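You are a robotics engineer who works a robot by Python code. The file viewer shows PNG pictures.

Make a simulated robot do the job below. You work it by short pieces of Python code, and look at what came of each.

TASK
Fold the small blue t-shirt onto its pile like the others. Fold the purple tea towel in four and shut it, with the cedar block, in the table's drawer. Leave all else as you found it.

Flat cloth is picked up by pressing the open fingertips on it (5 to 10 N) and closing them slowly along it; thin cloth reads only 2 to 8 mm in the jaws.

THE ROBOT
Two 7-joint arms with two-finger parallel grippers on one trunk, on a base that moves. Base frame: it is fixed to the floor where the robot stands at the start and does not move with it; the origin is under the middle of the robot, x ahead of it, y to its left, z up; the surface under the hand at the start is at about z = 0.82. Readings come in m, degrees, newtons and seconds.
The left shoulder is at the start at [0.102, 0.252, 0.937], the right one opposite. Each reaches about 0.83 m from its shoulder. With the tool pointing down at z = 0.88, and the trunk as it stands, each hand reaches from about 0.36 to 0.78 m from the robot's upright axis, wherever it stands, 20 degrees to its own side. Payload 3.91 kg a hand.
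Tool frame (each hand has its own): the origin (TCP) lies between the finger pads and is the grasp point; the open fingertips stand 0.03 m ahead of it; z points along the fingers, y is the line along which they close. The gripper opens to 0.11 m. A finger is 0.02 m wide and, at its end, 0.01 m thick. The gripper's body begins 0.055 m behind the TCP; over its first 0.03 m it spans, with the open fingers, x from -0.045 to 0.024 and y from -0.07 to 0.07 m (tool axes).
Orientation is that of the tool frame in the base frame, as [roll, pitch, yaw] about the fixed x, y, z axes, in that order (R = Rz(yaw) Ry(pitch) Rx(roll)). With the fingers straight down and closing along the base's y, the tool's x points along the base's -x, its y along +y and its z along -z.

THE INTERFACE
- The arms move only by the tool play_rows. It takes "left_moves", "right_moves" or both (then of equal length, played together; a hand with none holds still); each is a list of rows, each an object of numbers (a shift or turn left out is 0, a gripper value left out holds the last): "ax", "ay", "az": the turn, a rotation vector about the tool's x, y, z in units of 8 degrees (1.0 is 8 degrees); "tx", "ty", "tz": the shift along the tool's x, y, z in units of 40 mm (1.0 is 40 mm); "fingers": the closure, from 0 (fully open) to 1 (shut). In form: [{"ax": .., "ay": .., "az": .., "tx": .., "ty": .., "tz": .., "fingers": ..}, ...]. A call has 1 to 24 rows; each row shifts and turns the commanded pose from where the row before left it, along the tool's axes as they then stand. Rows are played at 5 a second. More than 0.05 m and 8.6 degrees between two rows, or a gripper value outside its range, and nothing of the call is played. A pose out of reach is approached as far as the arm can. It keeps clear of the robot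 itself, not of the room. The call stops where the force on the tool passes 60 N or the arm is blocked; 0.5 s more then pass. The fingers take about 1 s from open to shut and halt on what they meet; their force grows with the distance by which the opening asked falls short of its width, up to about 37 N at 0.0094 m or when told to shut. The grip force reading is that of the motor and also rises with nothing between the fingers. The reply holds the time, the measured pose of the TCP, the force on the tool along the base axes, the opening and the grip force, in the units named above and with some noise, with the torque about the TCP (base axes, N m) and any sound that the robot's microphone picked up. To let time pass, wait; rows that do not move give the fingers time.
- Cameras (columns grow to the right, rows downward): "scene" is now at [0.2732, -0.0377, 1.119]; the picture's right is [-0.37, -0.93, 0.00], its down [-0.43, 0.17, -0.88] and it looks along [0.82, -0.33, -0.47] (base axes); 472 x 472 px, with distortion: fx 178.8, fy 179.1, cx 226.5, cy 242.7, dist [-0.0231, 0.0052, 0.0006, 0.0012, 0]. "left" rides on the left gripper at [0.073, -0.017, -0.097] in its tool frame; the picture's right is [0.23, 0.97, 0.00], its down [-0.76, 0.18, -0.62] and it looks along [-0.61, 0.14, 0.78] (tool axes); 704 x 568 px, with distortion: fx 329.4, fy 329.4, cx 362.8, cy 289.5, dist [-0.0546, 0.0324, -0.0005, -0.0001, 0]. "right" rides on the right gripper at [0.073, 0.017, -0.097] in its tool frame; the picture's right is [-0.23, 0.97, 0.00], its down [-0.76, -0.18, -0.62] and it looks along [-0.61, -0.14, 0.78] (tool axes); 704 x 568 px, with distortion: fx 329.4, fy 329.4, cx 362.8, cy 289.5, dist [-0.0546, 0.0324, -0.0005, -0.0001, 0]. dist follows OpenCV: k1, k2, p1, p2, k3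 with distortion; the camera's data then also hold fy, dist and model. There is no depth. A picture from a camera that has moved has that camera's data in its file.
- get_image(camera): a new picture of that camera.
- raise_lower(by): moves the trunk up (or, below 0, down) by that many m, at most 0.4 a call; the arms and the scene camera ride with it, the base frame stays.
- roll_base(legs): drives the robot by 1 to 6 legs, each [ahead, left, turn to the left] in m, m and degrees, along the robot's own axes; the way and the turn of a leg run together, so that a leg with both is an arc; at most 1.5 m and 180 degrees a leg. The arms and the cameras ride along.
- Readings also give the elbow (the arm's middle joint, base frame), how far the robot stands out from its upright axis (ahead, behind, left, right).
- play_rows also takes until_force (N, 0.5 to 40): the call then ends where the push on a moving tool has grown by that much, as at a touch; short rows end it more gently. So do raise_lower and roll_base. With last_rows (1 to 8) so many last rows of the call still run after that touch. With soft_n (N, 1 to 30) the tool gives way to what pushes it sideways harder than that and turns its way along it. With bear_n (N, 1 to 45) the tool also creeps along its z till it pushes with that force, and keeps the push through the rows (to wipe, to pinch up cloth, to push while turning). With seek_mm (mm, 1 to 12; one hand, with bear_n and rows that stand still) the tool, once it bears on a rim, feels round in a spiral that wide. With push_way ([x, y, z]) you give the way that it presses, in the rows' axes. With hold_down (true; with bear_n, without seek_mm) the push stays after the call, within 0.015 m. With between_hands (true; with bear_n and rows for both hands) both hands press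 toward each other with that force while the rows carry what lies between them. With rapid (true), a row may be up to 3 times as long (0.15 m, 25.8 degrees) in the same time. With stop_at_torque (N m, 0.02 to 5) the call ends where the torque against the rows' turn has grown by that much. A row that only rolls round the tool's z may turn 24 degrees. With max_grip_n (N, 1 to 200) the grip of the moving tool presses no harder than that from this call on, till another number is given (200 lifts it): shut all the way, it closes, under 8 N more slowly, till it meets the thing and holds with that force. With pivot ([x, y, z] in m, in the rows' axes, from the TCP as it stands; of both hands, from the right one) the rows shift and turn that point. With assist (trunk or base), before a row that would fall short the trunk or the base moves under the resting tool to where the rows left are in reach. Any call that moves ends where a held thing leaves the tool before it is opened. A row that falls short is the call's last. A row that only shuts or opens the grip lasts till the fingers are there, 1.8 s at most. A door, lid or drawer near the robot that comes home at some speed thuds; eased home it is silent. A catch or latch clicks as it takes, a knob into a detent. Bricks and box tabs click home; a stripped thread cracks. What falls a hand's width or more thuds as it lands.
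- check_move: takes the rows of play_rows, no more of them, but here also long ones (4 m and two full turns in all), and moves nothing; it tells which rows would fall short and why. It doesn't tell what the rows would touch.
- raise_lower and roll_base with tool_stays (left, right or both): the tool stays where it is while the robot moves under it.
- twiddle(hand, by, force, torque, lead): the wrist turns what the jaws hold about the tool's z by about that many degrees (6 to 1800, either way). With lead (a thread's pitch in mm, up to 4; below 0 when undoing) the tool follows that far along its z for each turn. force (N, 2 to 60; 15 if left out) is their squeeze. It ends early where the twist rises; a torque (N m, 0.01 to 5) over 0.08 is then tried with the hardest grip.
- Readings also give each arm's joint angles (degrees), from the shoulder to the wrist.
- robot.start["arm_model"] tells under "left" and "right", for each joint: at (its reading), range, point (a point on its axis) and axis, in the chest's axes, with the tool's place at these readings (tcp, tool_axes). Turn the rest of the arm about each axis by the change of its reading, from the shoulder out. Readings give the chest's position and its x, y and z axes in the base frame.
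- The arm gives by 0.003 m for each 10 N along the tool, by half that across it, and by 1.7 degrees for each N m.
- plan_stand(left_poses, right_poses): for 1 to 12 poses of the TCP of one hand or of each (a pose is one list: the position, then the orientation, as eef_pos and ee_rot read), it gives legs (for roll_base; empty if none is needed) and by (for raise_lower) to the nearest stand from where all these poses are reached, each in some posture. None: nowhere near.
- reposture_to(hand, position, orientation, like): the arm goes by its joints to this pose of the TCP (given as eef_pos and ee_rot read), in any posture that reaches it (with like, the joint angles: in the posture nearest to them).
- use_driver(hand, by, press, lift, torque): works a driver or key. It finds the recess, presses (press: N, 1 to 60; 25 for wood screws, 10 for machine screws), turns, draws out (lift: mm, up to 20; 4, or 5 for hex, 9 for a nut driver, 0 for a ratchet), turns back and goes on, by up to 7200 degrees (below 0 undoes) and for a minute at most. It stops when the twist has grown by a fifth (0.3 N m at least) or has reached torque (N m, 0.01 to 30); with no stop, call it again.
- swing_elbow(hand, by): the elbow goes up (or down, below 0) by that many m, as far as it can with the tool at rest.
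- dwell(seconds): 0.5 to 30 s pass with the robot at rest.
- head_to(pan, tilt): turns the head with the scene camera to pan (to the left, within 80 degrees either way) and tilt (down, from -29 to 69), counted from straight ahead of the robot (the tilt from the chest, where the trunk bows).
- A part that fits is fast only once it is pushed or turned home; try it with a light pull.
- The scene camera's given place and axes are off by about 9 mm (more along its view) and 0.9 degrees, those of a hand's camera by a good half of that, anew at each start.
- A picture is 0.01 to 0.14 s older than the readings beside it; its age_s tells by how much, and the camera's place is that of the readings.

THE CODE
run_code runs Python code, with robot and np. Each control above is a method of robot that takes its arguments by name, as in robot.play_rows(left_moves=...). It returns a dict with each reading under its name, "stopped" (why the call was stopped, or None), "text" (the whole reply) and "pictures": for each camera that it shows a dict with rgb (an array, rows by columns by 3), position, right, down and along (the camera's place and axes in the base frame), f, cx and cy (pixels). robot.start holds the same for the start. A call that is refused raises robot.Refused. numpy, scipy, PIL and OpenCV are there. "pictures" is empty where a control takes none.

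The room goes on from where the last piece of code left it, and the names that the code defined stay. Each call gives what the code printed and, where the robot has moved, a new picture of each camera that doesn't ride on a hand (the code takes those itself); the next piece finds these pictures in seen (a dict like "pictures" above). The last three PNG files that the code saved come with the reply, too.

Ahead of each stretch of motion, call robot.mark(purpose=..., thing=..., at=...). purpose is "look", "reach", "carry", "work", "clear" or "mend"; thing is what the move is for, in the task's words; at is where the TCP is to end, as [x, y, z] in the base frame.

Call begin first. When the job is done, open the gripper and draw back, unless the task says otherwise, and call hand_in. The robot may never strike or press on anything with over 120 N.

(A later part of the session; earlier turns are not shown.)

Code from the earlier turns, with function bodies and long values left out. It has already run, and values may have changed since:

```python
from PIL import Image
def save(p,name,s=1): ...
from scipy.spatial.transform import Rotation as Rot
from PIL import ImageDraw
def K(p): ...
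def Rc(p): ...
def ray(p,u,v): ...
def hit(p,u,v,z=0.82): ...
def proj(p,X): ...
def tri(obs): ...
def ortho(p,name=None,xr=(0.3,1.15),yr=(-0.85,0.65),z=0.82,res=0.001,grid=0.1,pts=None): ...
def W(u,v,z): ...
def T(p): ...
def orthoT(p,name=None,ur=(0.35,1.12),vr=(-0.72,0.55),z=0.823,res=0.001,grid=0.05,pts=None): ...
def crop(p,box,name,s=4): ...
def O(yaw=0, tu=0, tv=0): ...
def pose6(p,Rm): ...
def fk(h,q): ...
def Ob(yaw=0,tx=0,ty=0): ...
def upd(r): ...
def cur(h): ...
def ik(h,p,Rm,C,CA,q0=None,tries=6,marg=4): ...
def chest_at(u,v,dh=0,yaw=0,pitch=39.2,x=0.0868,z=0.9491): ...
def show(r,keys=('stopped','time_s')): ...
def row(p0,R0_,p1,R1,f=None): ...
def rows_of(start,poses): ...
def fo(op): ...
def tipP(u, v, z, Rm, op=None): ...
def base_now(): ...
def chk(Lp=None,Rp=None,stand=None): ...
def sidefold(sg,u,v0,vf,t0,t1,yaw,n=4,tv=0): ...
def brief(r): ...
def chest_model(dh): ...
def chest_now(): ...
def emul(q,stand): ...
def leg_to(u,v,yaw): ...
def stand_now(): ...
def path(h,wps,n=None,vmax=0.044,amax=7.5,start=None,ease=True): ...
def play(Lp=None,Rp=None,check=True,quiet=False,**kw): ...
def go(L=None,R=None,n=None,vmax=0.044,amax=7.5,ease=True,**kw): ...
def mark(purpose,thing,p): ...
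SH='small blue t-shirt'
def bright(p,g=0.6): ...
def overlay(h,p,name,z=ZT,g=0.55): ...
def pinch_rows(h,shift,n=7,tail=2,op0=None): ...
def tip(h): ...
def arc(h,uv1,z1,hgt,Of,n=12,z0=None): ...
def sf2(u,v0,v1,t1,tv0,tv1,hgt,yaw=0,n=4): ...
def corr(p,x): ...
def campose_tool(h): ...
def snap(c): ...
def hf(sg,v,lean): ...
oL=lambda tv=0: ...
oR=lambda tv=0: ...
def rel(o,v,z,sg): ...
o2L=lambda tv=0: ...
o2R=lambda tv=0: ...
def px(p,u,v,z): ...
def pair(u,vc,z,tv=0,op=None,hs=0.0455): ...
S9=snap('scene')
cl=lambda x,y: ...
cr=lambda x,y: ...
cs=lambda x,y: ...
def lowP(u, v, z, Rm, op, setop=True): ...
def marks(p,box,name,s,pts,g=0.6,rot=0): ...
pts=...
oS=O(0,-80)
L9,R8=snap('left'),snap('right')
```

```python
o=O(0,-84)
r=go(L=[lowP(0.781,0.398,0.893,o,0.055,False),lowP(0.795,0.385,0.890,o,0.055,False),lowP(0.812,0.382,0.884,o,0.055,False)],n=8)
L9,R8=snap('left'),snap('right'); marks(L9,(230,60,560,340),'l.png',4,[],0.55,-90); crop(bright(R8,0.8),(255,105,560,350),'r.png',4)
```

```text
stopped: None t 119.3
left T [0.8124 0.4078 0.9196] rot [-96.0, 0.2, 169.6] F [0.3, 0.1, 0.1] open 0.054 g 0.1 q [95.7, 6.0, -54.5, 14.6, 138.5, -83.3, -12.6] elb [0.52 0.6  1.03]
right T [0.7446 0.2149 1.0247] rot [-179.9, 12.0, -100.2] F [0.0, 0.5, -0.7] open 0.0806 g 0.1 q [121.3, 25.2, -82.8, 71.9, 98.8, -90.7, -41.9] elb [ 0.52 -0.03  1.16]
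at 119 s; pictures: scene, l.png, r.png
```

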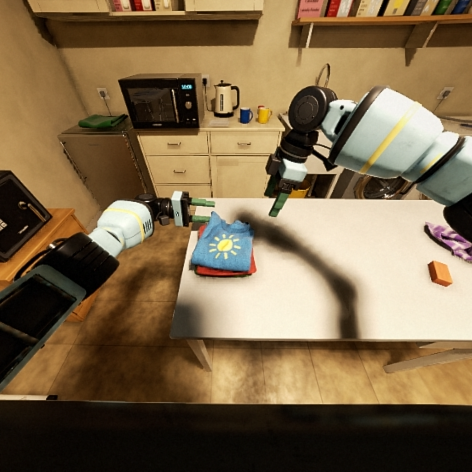

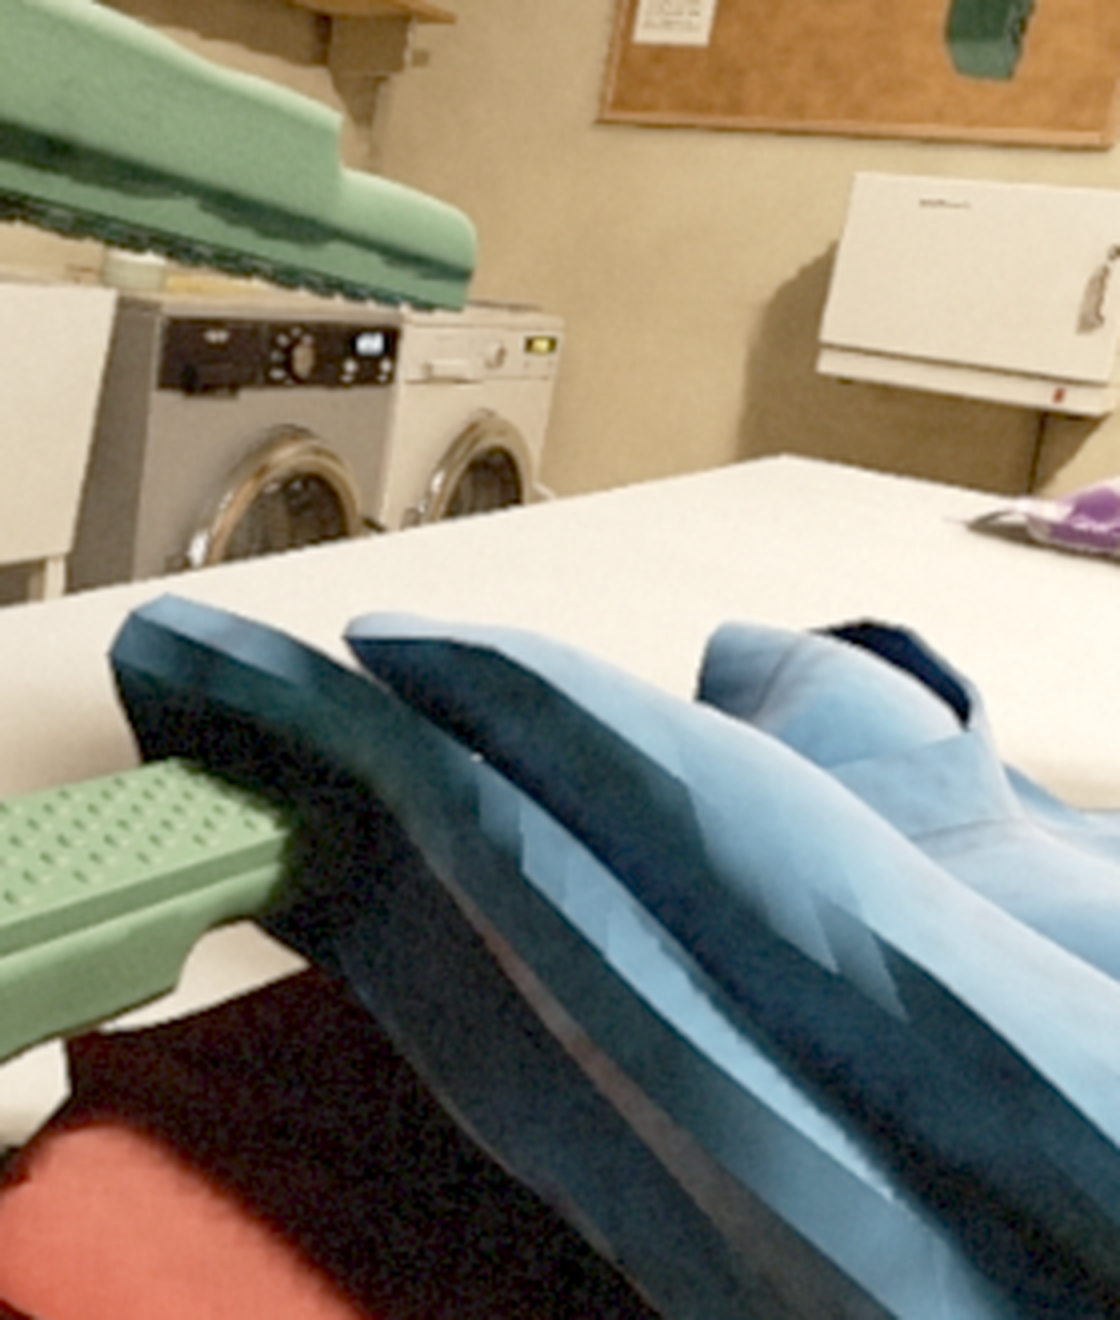

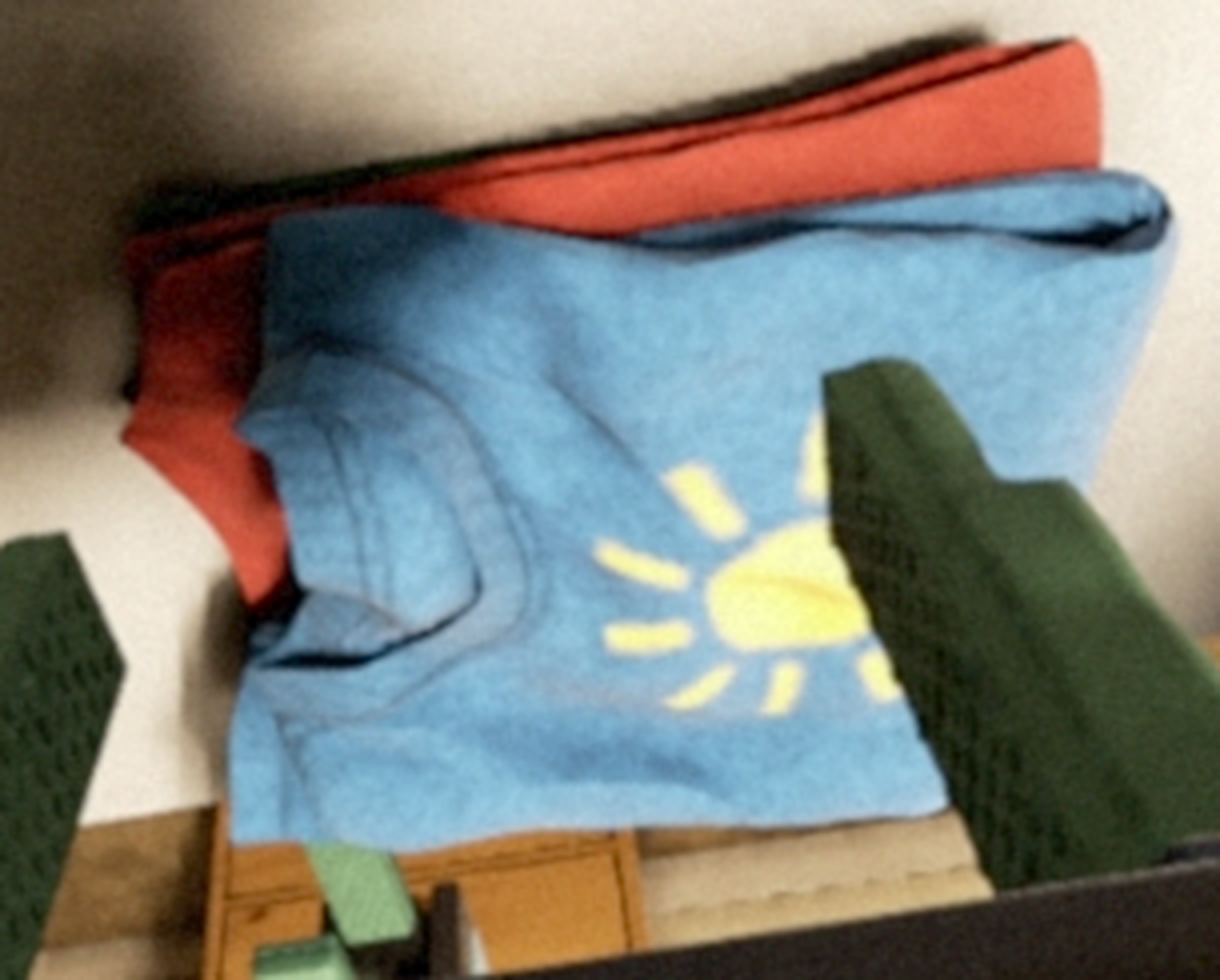

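```python
r=go(L=[lowP(0.814,0.402,0.880,o,0.055,False),lowP(0.815,0.425,0.871,o,0.055,False),lowP(0.812,0.455,0.868,o,0.055,False),lowP(0.79,0.48,0.89,O(0,-76),0.055,False)],n=10)
L9,R8,S9=snap('left'),snap('right'),snap('scene'); marks(L9,(230,0,560,340),'l.png',4,[],0.55,-90); crop(bright(R8,0.8),(255,105,560,350),'r.png',4)
orthoT(S9,'s.png',ur=(0.55,0.9),vr=(0.2,0.5),z=0.882,res=0.0005)
```

```text
NOT PLAYED: left hand would fall short: row 2, 3 (row 2: the arm is stretched; short by 0.008 m and 0.0 degrees; another posture of the arm reaches the last pose; with assist the robot looks for a place from which the rows are in reach)
Traceback (most recent call last):
  File "code62", line 2, in <module>
    r=go(L=[lowP(0.814,0.402,0.880,o,0.055,False),lowP(0.815,0.425,0.871,o,0.055,False),lowP(0.812,0.455,0.868,o,0.055,False),lowP(0.79,0.48,0.89,O(0,-76),0.055,False)],n=10)
  File "code16", line 41, in go
    return play(None if L is None else path('left',L,n,vmax,amax,ease=ease),None if R is None else path('right',R,n,vmax,amax,ease=ease),**kw)
  File "code16", line 32, in play
    if 'fall short' in c['text']: print('NOT PLAYED:',c['text']); raise RuntimeError('reach')
                                                                  ^^^^^^^^^^^^^^^^^^^^^^^^^^^
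RuntimeError: reach
at 119 s; pictures: scene
```

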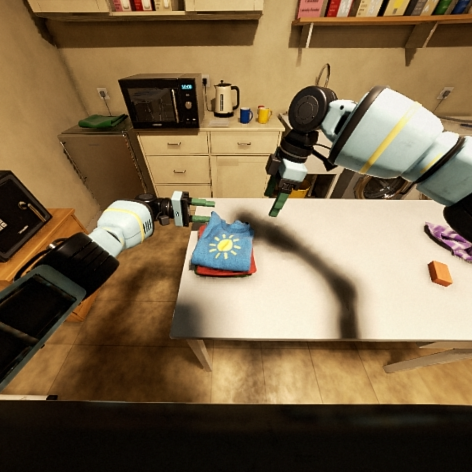

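```python
def OZ(psi,Rm): return Rot.from_euler('z',psi,degrees=True).as_matrix()@Rm
r=go(L=[lowP(0.814,0.402,0.880,OZ(4,o),0.055,False),lowP(0.815,0.425,0.871,OZ(8,o),0.055,False),lowP(0.812,0.455,0.868,OZ(10,o),0.055,False),lowP(0.785,0.48,0.89,OZ(8,O(0,-76)),0.055,False)],n=10)
L9,R8,S9=snap('left'),snap('right'),snap('scene'); marks(L9,(230,0,560,340),'l.png',4,[],0.55,-90); crop(bright(R8,0.8),(255,105,560,350),'r.png',4)
orthoT(S9,'s.png',ur=(0.55,0.9),vr=(0.2,0.5),z=0.882,res=0.0005)
```

```text
stopped: None t 121.8
left T [0.7821 0.5009 0.9283] rot [-104.1, 0.1, 177.7] F [0.4, -0.1, -0.2] open 0.054 g 0.1 q [86.1, 33.5, -56.5, 59.3, 135.5, -64.5, 5.5] elb [0.46 0.75 1.  ]
right T [0.7447 0.215  1.0246] rot [-179.9, 12.0, -100.2] F [0.6, 0.6, -0.7] open 0.0806 g 0.0 q [121.4, 25.2, -82.8, 71.9, 98.8, -90.7, -41.9] elb [ 0.52 -0.03  1.16]
at 122 s; pictures: scene, l.png, r.png, s.png
```

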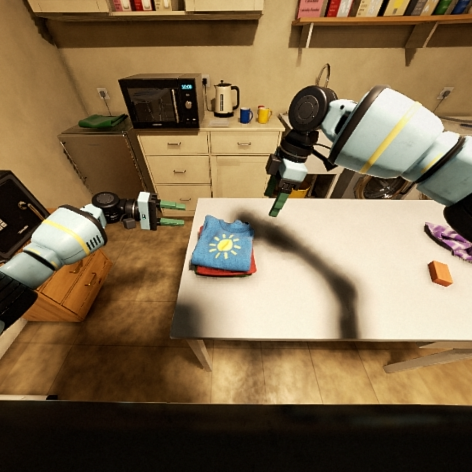

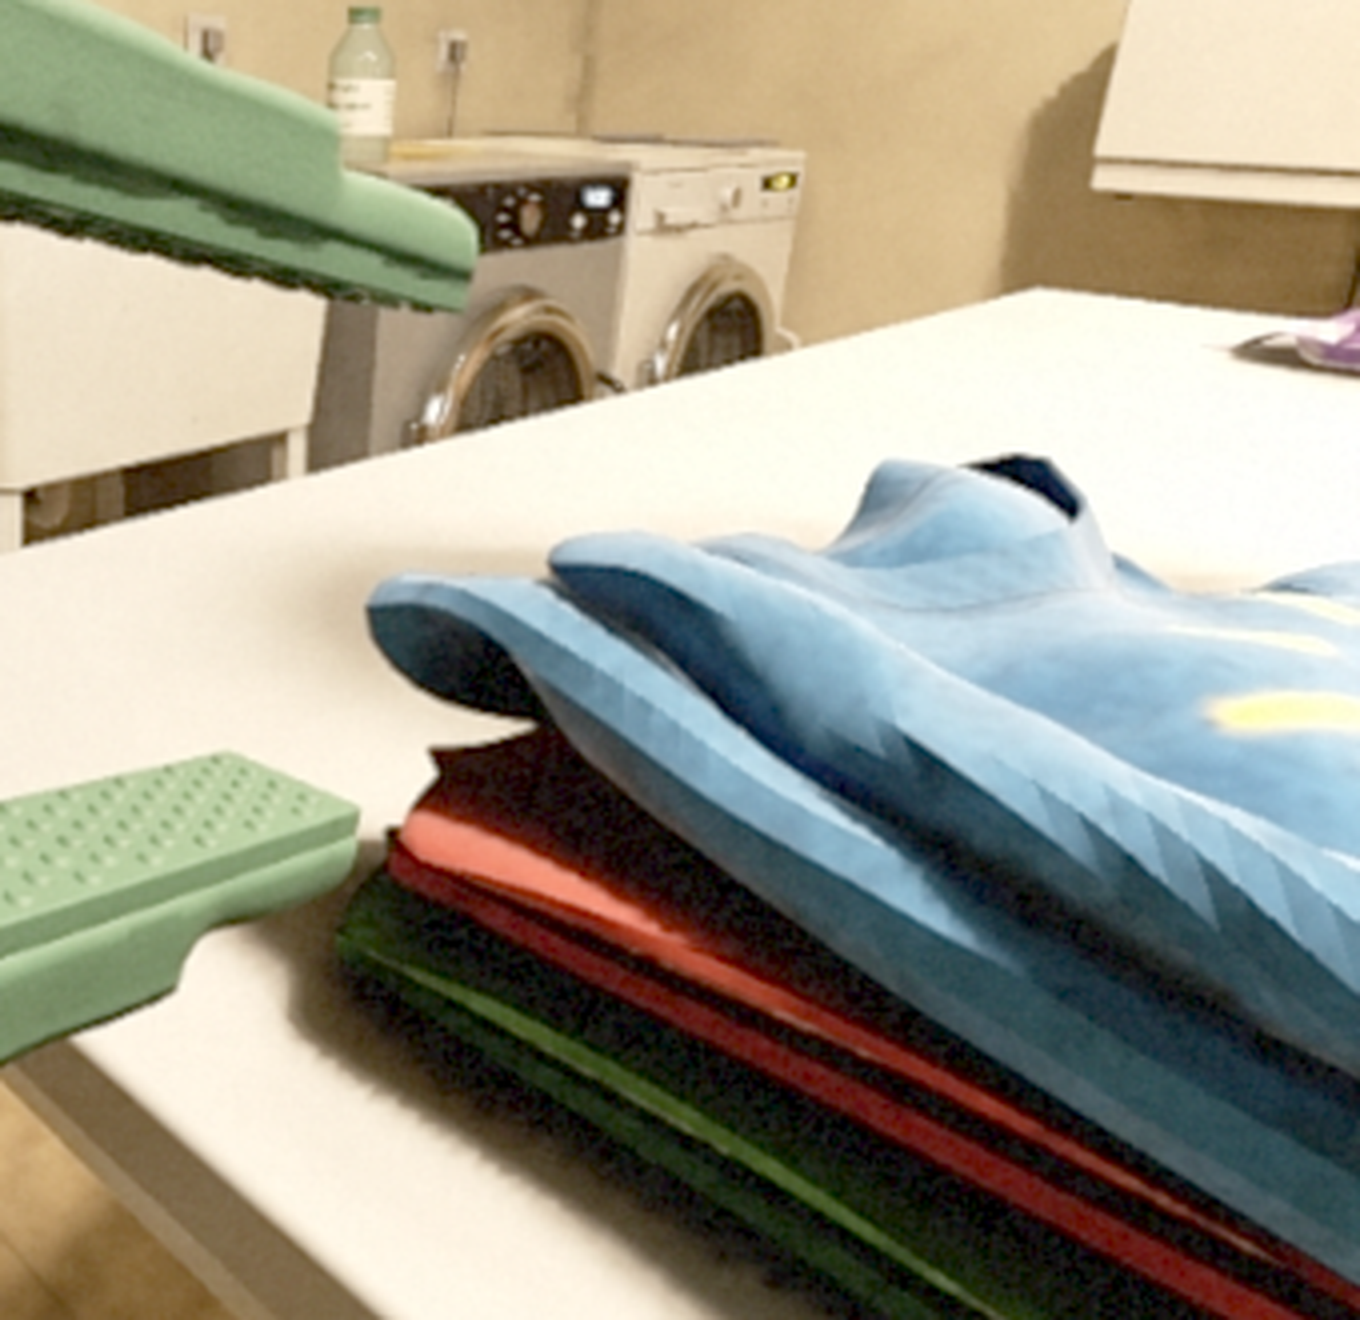

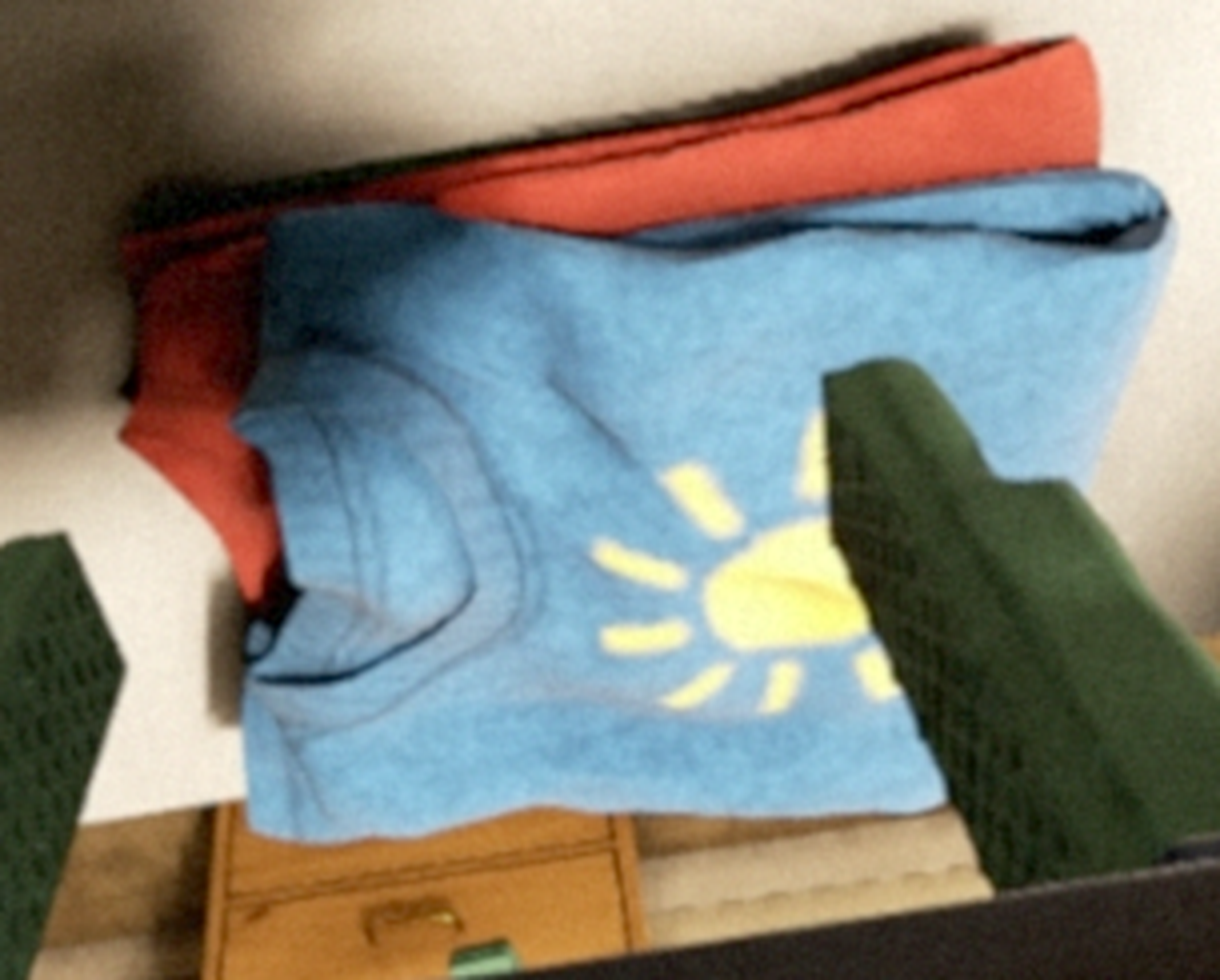

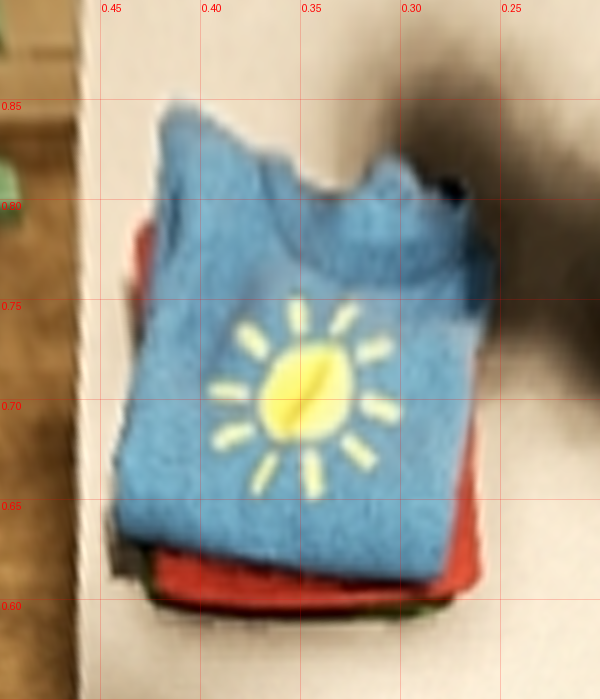

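```python
oT=OZ(-8,O(0,74))
g=lowP(0.77,0.222,0.876,oT,0.065)
mark('mend',SH,g)
r=go(R=[tipP(0.755,0.205,0.95,O(35,50)),g])
R8=snap('right')
pts=[(u,0.29,z,(255,255,0) if abs(z-0.87)>1e-4 else (255,0,255)) for u in(0.73,0.74,0.75,0.76,0.77,0.78,0.79,0.80) for z in(0.86,0.87,0.88,0.89,0.90)]
marks(R8,(220,60,480,320),'r.png',5,pts,0.5,90)
```

```text
stopped: None t 125.2
left T [0.7822 0.5011 0.9286] rot [-104.0, 0.2, 177.7] F [0.5, 0.0, 0.0] open 0.054 g 0.1 q [86.0, 33.5, -56.5, 59.2, 135.5, -64.5, 5.4] elb [0.46 0.75 1.  ]
right T [0.767  0.2035 0.9212] rot [106.0, 0.2, 161.5] F [1.2, 0.3, -1.2] open 0.0652 g 0.0 q [87.6, 37.2, -65.3, 68.4, 139.2, -55.1, 7.0] elb [ 0.46 -0.09  1.  ]
at 125 s; pictures: scene, r.png
```

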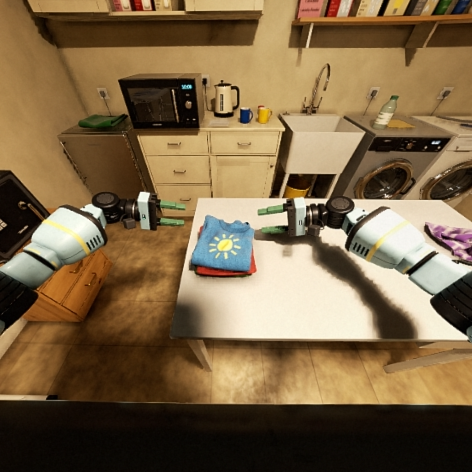

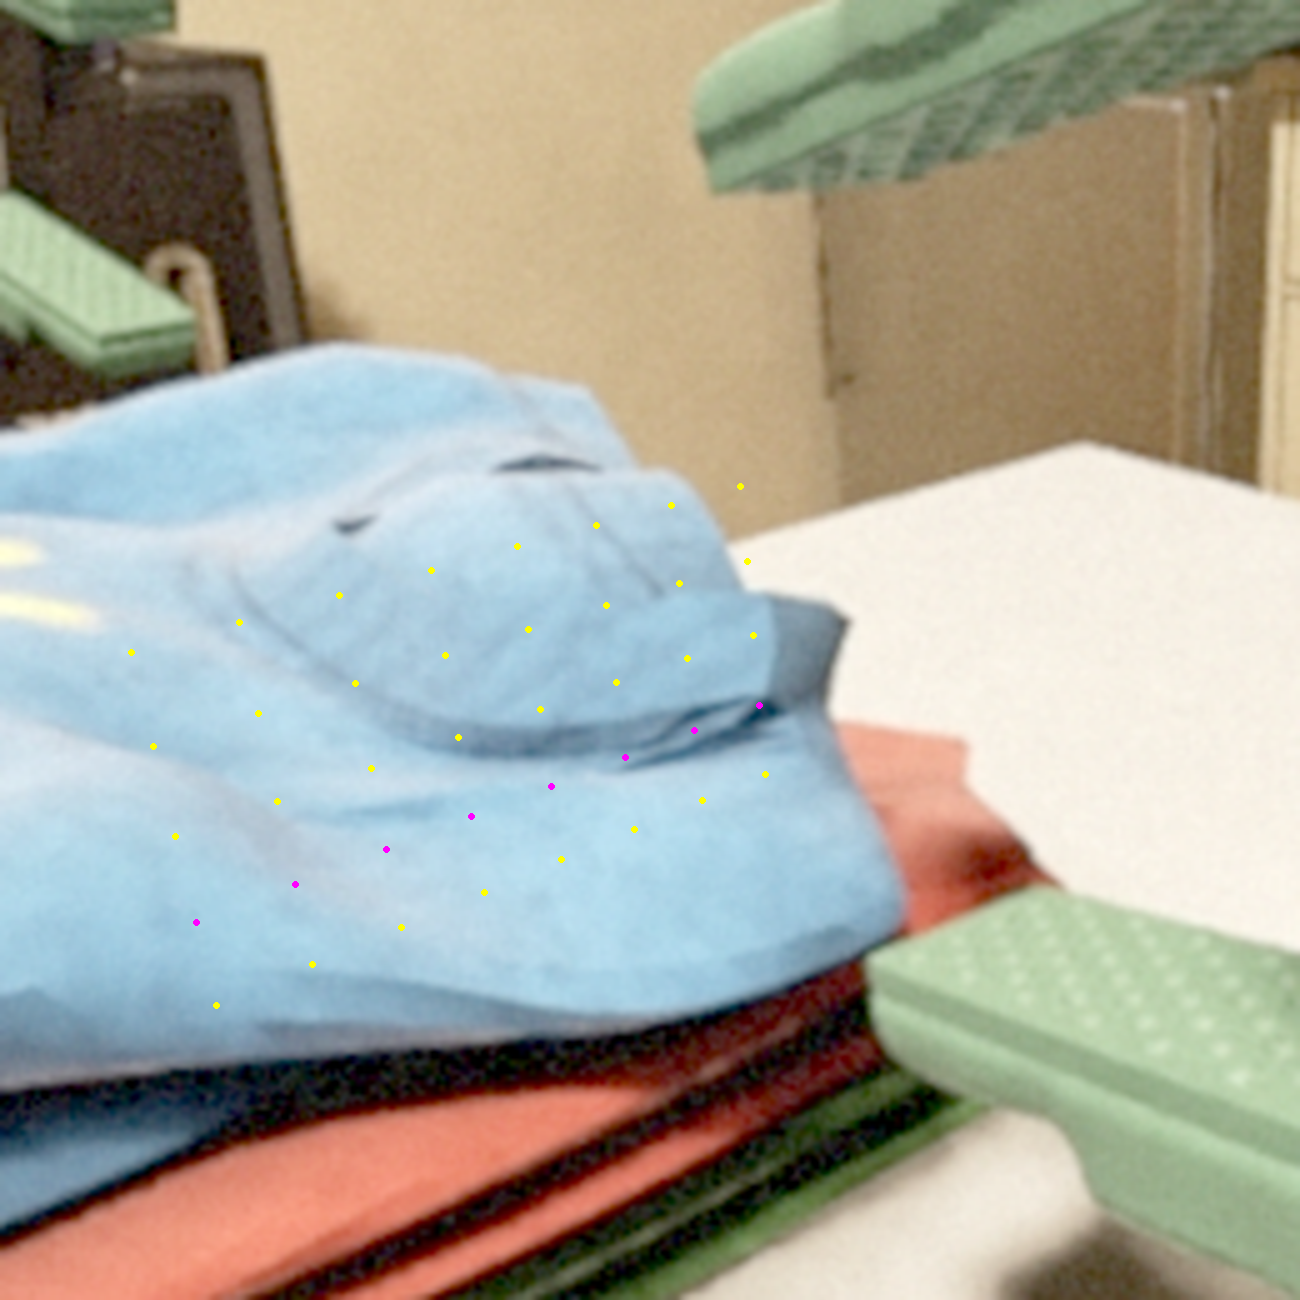

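```python
def unrot(x,y,box=(220,60,480,320),s=5):
    Wd=(box[2]-box[0])*s; return box[0]+(Wd-y)/s, box[1]+x/s
for nm,xy in (('blue edge',(600,1025)),('blue edge',(300,1060)),('blue corner',(900,920)),('coral top edge',(640,1110)),('coral top edge',(300,1290)),('coral top edge',(860,985)),('hem half',(100,1170))):
    o_,d=ray(R8,*unrot(*xy)); o_=T(o_); d=T(d); print(nm,[np.round(o_+d*(v-o_[1])/d[1],3).tolist() for v in(0.252,0.26,0.275)])
pos,Rm=cur('right'); print(proj(R8,np.array([pos+Rm@np.array([x,-0.0326,0.03]) for x in(0.008,-0.008)])),unrot(865,962),unrot(1035,885))
```

```text
blue edge [[0.753, 0.252, 0.864], [0.757, 0.26, 0.858], [0.764, 0.275, 0.847]]
blue edge [[0.725, 0.252, 0.875], [0.728, 0.26, 0.87], [0.732, 0.275, 0.859]]
blue corner [[0.791, 0.252, 0.858], [0.797, 0.26, 0.852], [0.809, 0.275, 0.84]]
coral top edge [[0.755, 0.252, 0.852], [0.76, 0.26, 0.845], [0.768, 0.275, 0.832]]
coral top edge [[0.721, 0.252, 0.853], [0.723, 0.26, 0.846], [0.727, 0.275, 0.833]]
coral top edge [[0.784, 0.252, 0.853], [0.79, 0.26, 0.846], [0.802, 0.275, 0.833]]
hem half [[0.71, 0.252, 0.873], [0.711, 0.26, 0.868], [0.714, 0.275, 0.858]]
[[291.98422708 228.89790031]
 [304.39778163 258.8598689 ]] (287.6, 233.0) (303.0, 267.0)
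at 125 s; pictures: none, as the robot has not moved
```

```python
oU=OZ(4,O(0,-82))
mark('mend',SH,lowP(0.783,0.35,0.895,oU,0.09))
r=go(L=[lowP(0.787,0.445,0.870,oU,0.09),lowP(0.786,0.41,0.868,oU,0.09),lowP(0.784,0.372,0.869,oU,0.09),lowP(0.783,0.355,0.878,oU,0.09),lowP(0.783,0.348,0.898,OZ(4,O(0,-86)),0.09)],n=14)
L9,R8=snap('left'),snap('right')
marks(L9,(300,40,600,360),'l.png',4,[],0.55,-90); marks(R8,(180,40,480,340),'r.png',4,[],0.5,90)
```

```text
stopped: None t 128.3
left T [0.7808 0.3755 0.9502] rot [-94.1, -0.4, 173.6] F [0.3, 0.4, -0.3] open 0.0904 g 0.1 q [85.6, 19.7, -54.8, 56.2, 137.8, -59.8, 3.6] elb [0.48 0.68 0.98]
right T [0.7669 0.2035 0.921 ] rot [106.0, 0.1, 161.5] F [0.8, 0.2, -1.1] open 0.0652 g 0.0 q [87.6, 37.2, -65.3, 68.4, 139.2, -55.1, 7.0] elb [ 0.46 -0.09  1.  ]
at 129 s; pictures: scene, l.png, r.png
```

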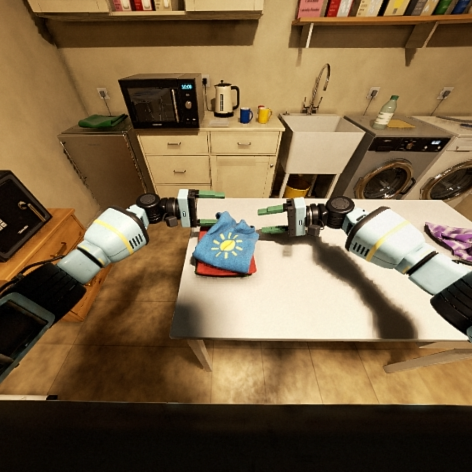

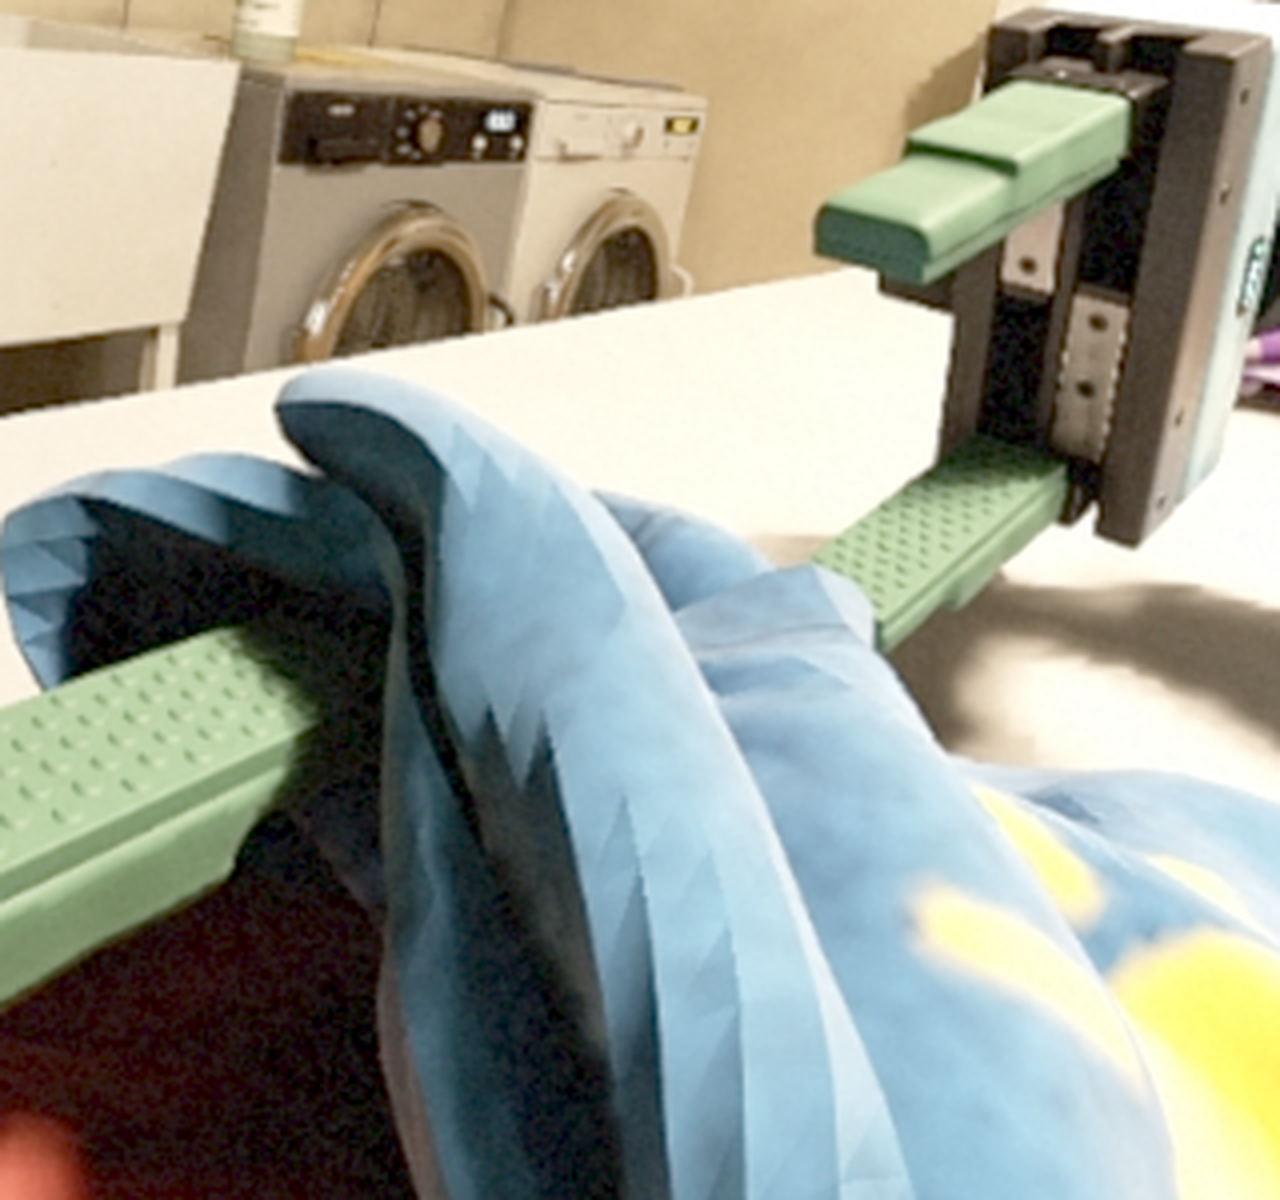

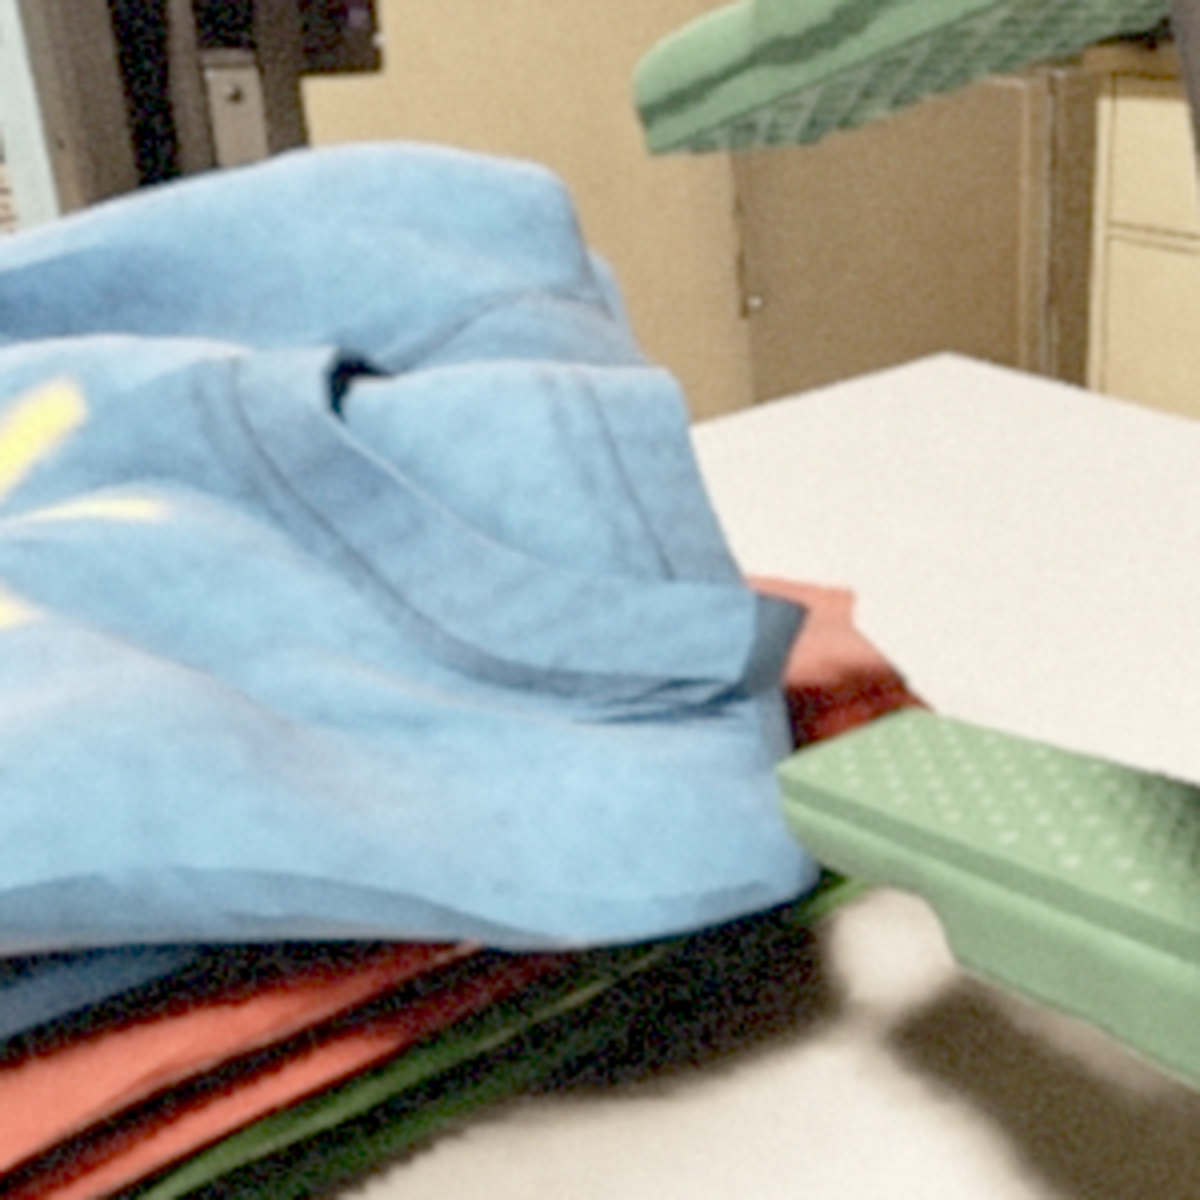

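```python
oV=OZ(4,O(0,-84))
Lp=[lowP(0.783,0.348-0.001*i,0.898+0.0035*i,oV,op) for i,op in enumerate((0.08,0.066,0.052,0.038,0.025,0.012,0.0),1)]
Lp+=[Lp[-1]]*3
r=play(Lp,max_grip_n=15)
L9,R8,S9=snap('left'),snap('right'),snap('scene')
marks(L9,(250,40,560,360),'l.png',4,[],0.55,-90); marks(R8,(160,20,480,340),'r.png',4,[],0.5,90); crop(bright(S9,0.8),(170,185,290,290),'s.png',8)
```

```text
stopped: None t 131.2
left T [0.7811 0.3698 0.9302] rot [-95.8, 0.3, 173.4] F [0.4, 0.1, -0.2] open 0.0425 g 0.1 q [85.8, 18.7, -57.2, 53.8, 138.3, -59.6, 1.0] elb [0.48 0.67 0.98]
right T [0.7669 0.2035 0.921 ] rot [106.0, 0.1, 161.5] F [1.0, 0.0, -1.1] open 0.0652 g 0.0 q [87.7, 37.3, -65.3, 68.4, 139.2, -55.1, 7.1] elb [ 0.46 -0.09  1.  ]
left_mean force [0.49, 0.13, -0.11]
right_mean force [0.95, 0.28, -1.13]
at 132 s; pictures: scene, l.png, r.png, s.png
```

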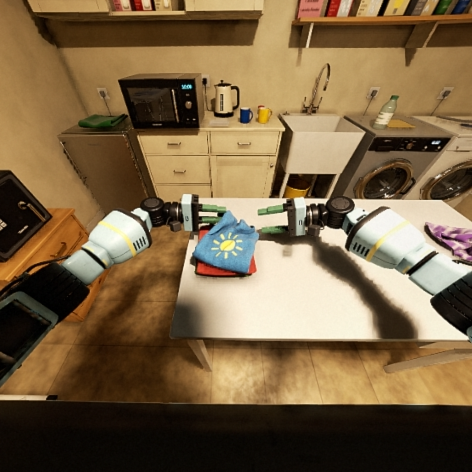

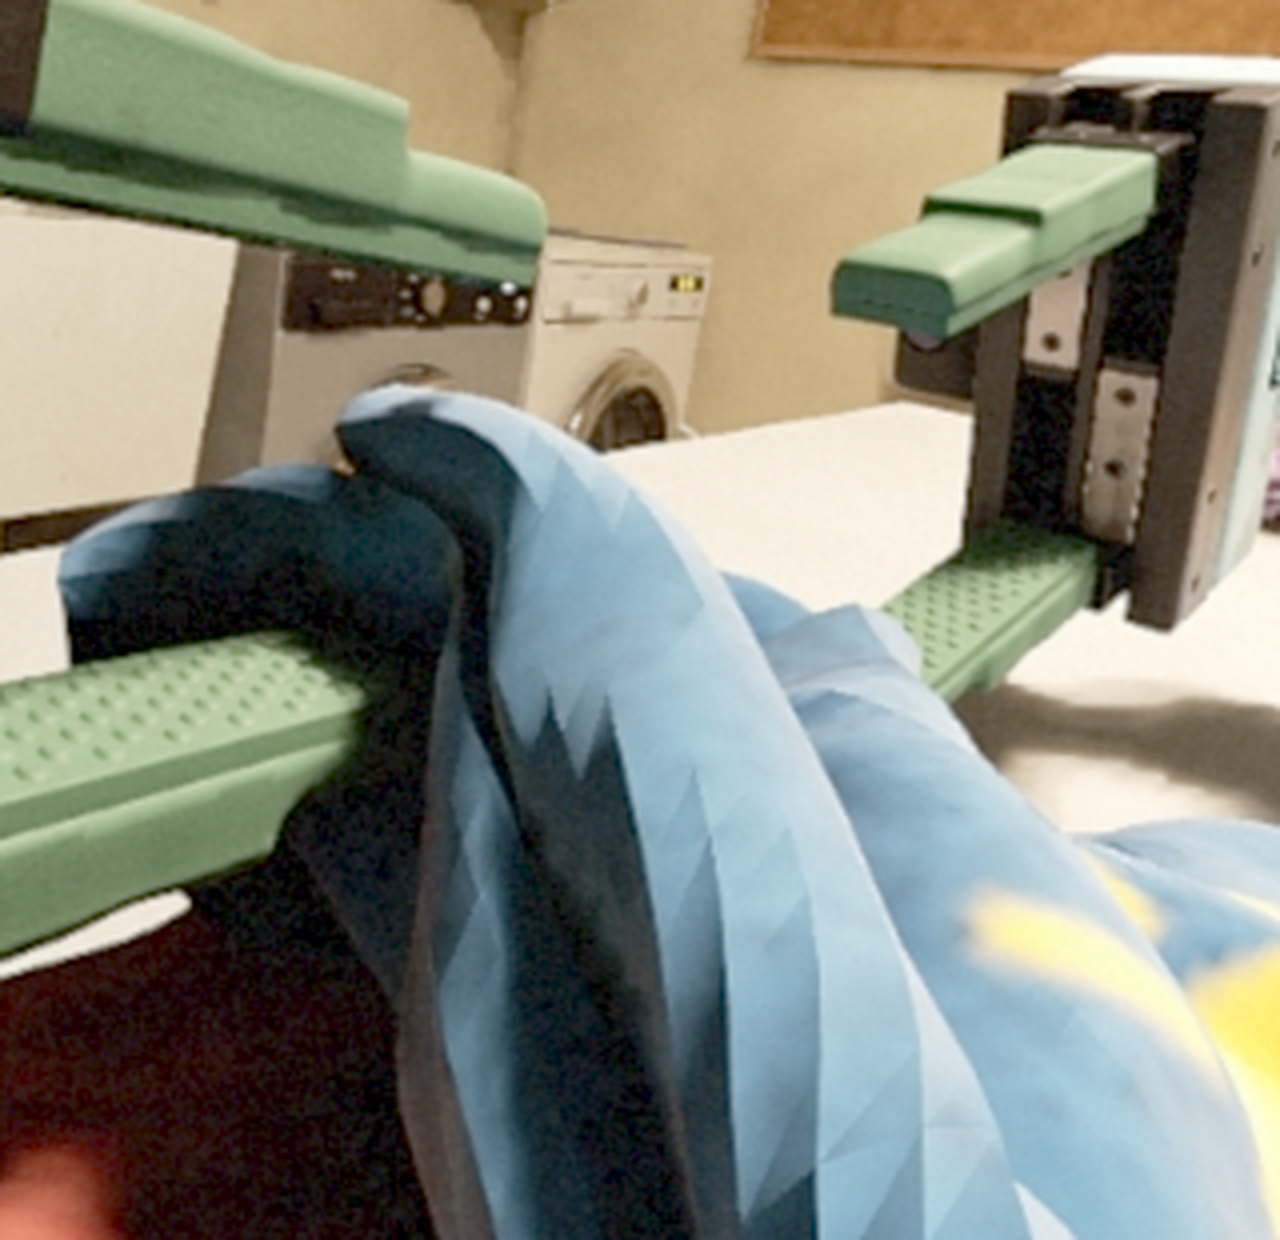

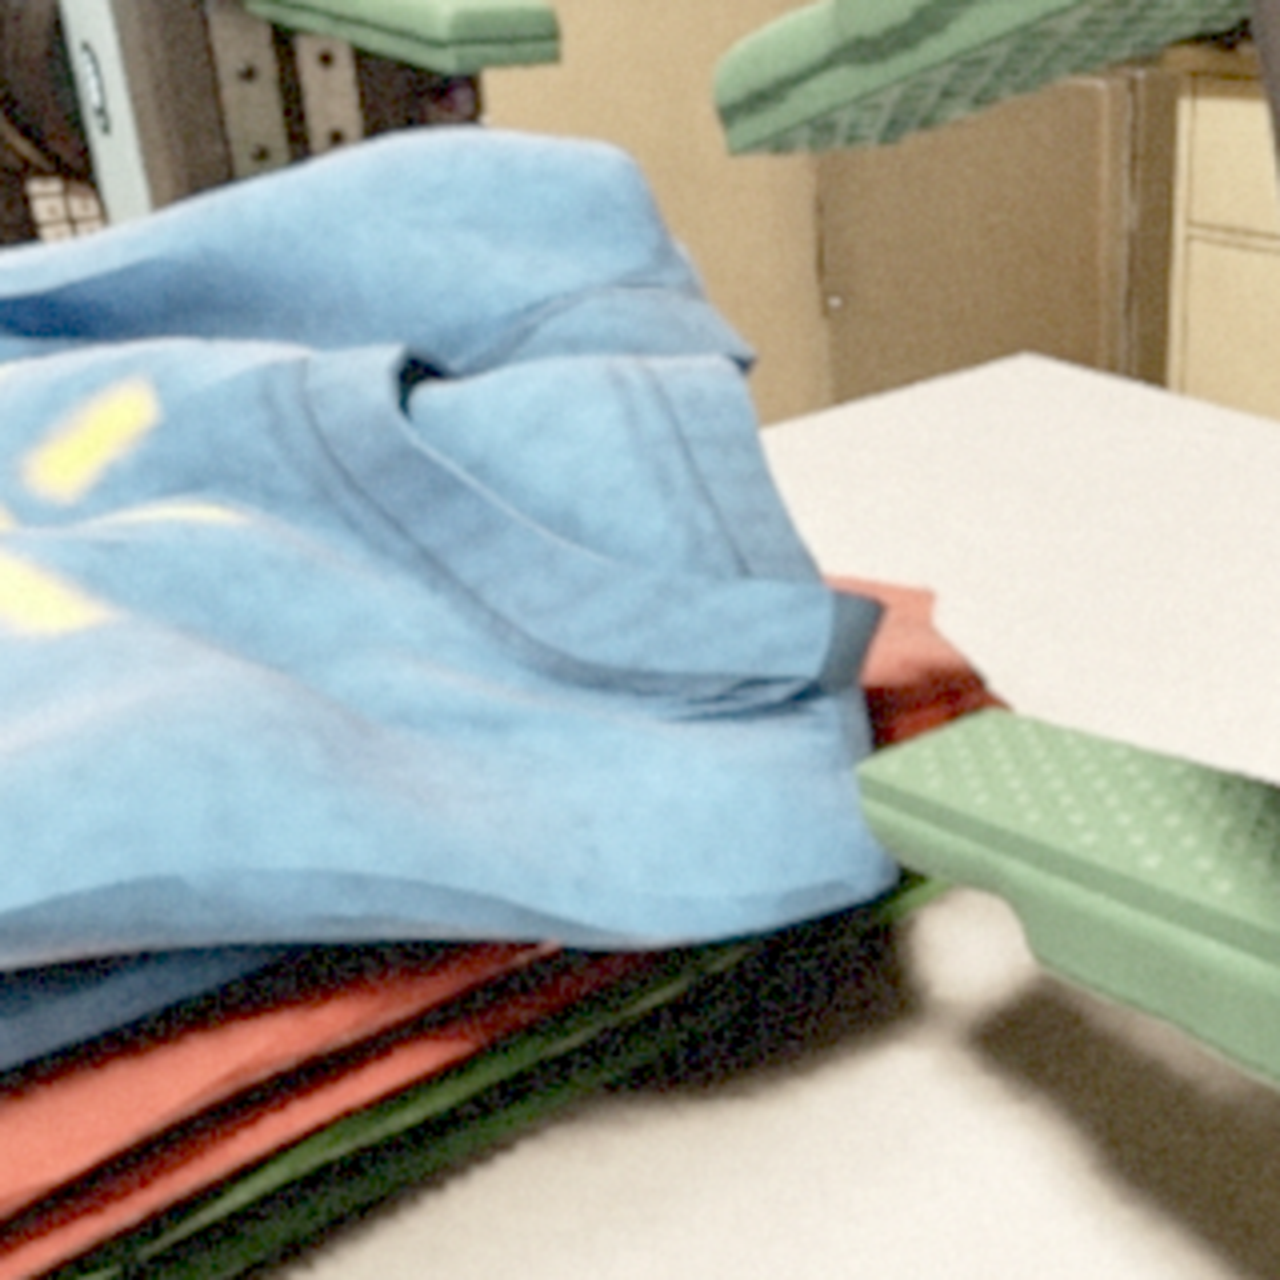

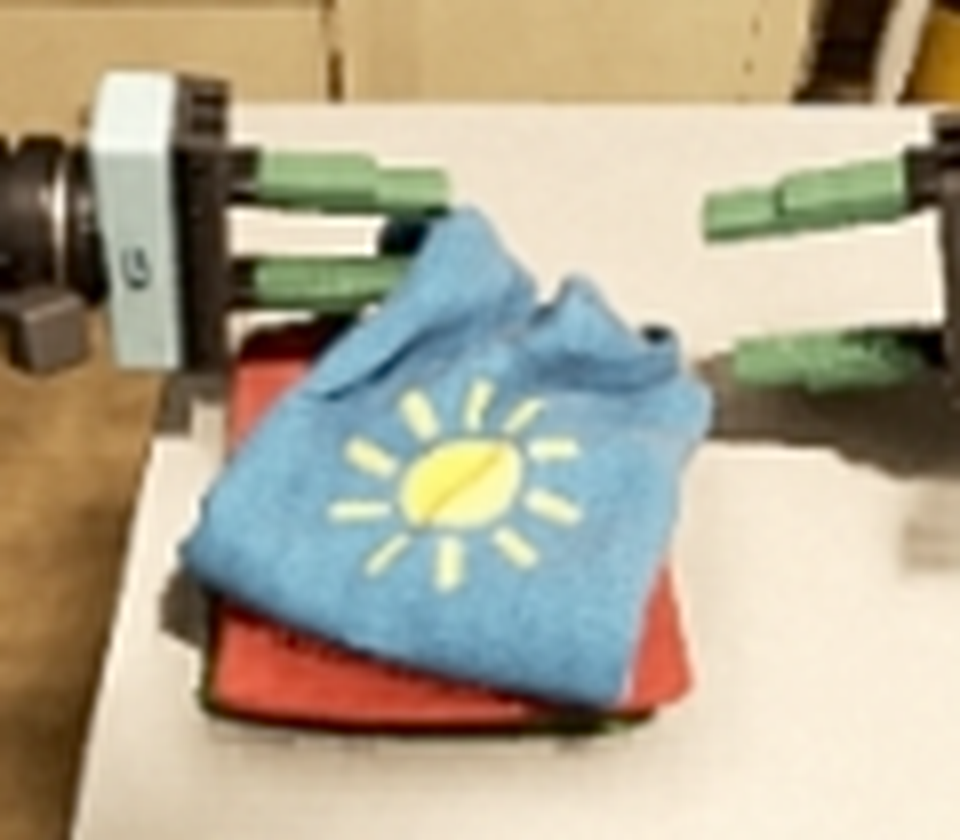

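```python
r=robot.play_rows(left_moves=[dict(tz=0.08,fingers=1.0),dict(fingers=1.0),dict(fingers=1.0)],max_grip_n=200); show(r)
L9,R8,S9=snap('left'),snap('right'),snap('scene')
marks(L9,(250,40,560,360),'l.png',4,[],0.55,-90); marks(R8,(160,20,480,340),'r.png',4,[],0.5,90); crop(bright(S9,0.8),(170,185,290,290),'s.png',8)
```

```text
stopped: None t 134.3
left T [0.7812 0.3667 0.9307] rot [-95.8, 0.3, 173.4] F [0.6, 0.2, 0.0] open 0.0032 g 37.0 q [85.8, 18.4, -57.2, 53.8, 138.0, -59.4, 1.2] elb [0.48 0.67 0.98]
right T [0.7669 0.2035 0.921 ] rot [106.0, 0.1, 161.5] F [1.0, 0.2, -0.9] open 0.0652 g 0.1 q [87.6, 37.2, -65.3, 68.4, 139.2, -55.1, 7.1] elb [ 0.46 -0.09  1.  ]
left_mean force [0.43, 0.17, 0.02]
right_mean force [0.99, 0.3, -1.19]
at 134 s; pictures: scene, l.png, r.png, s.png
```

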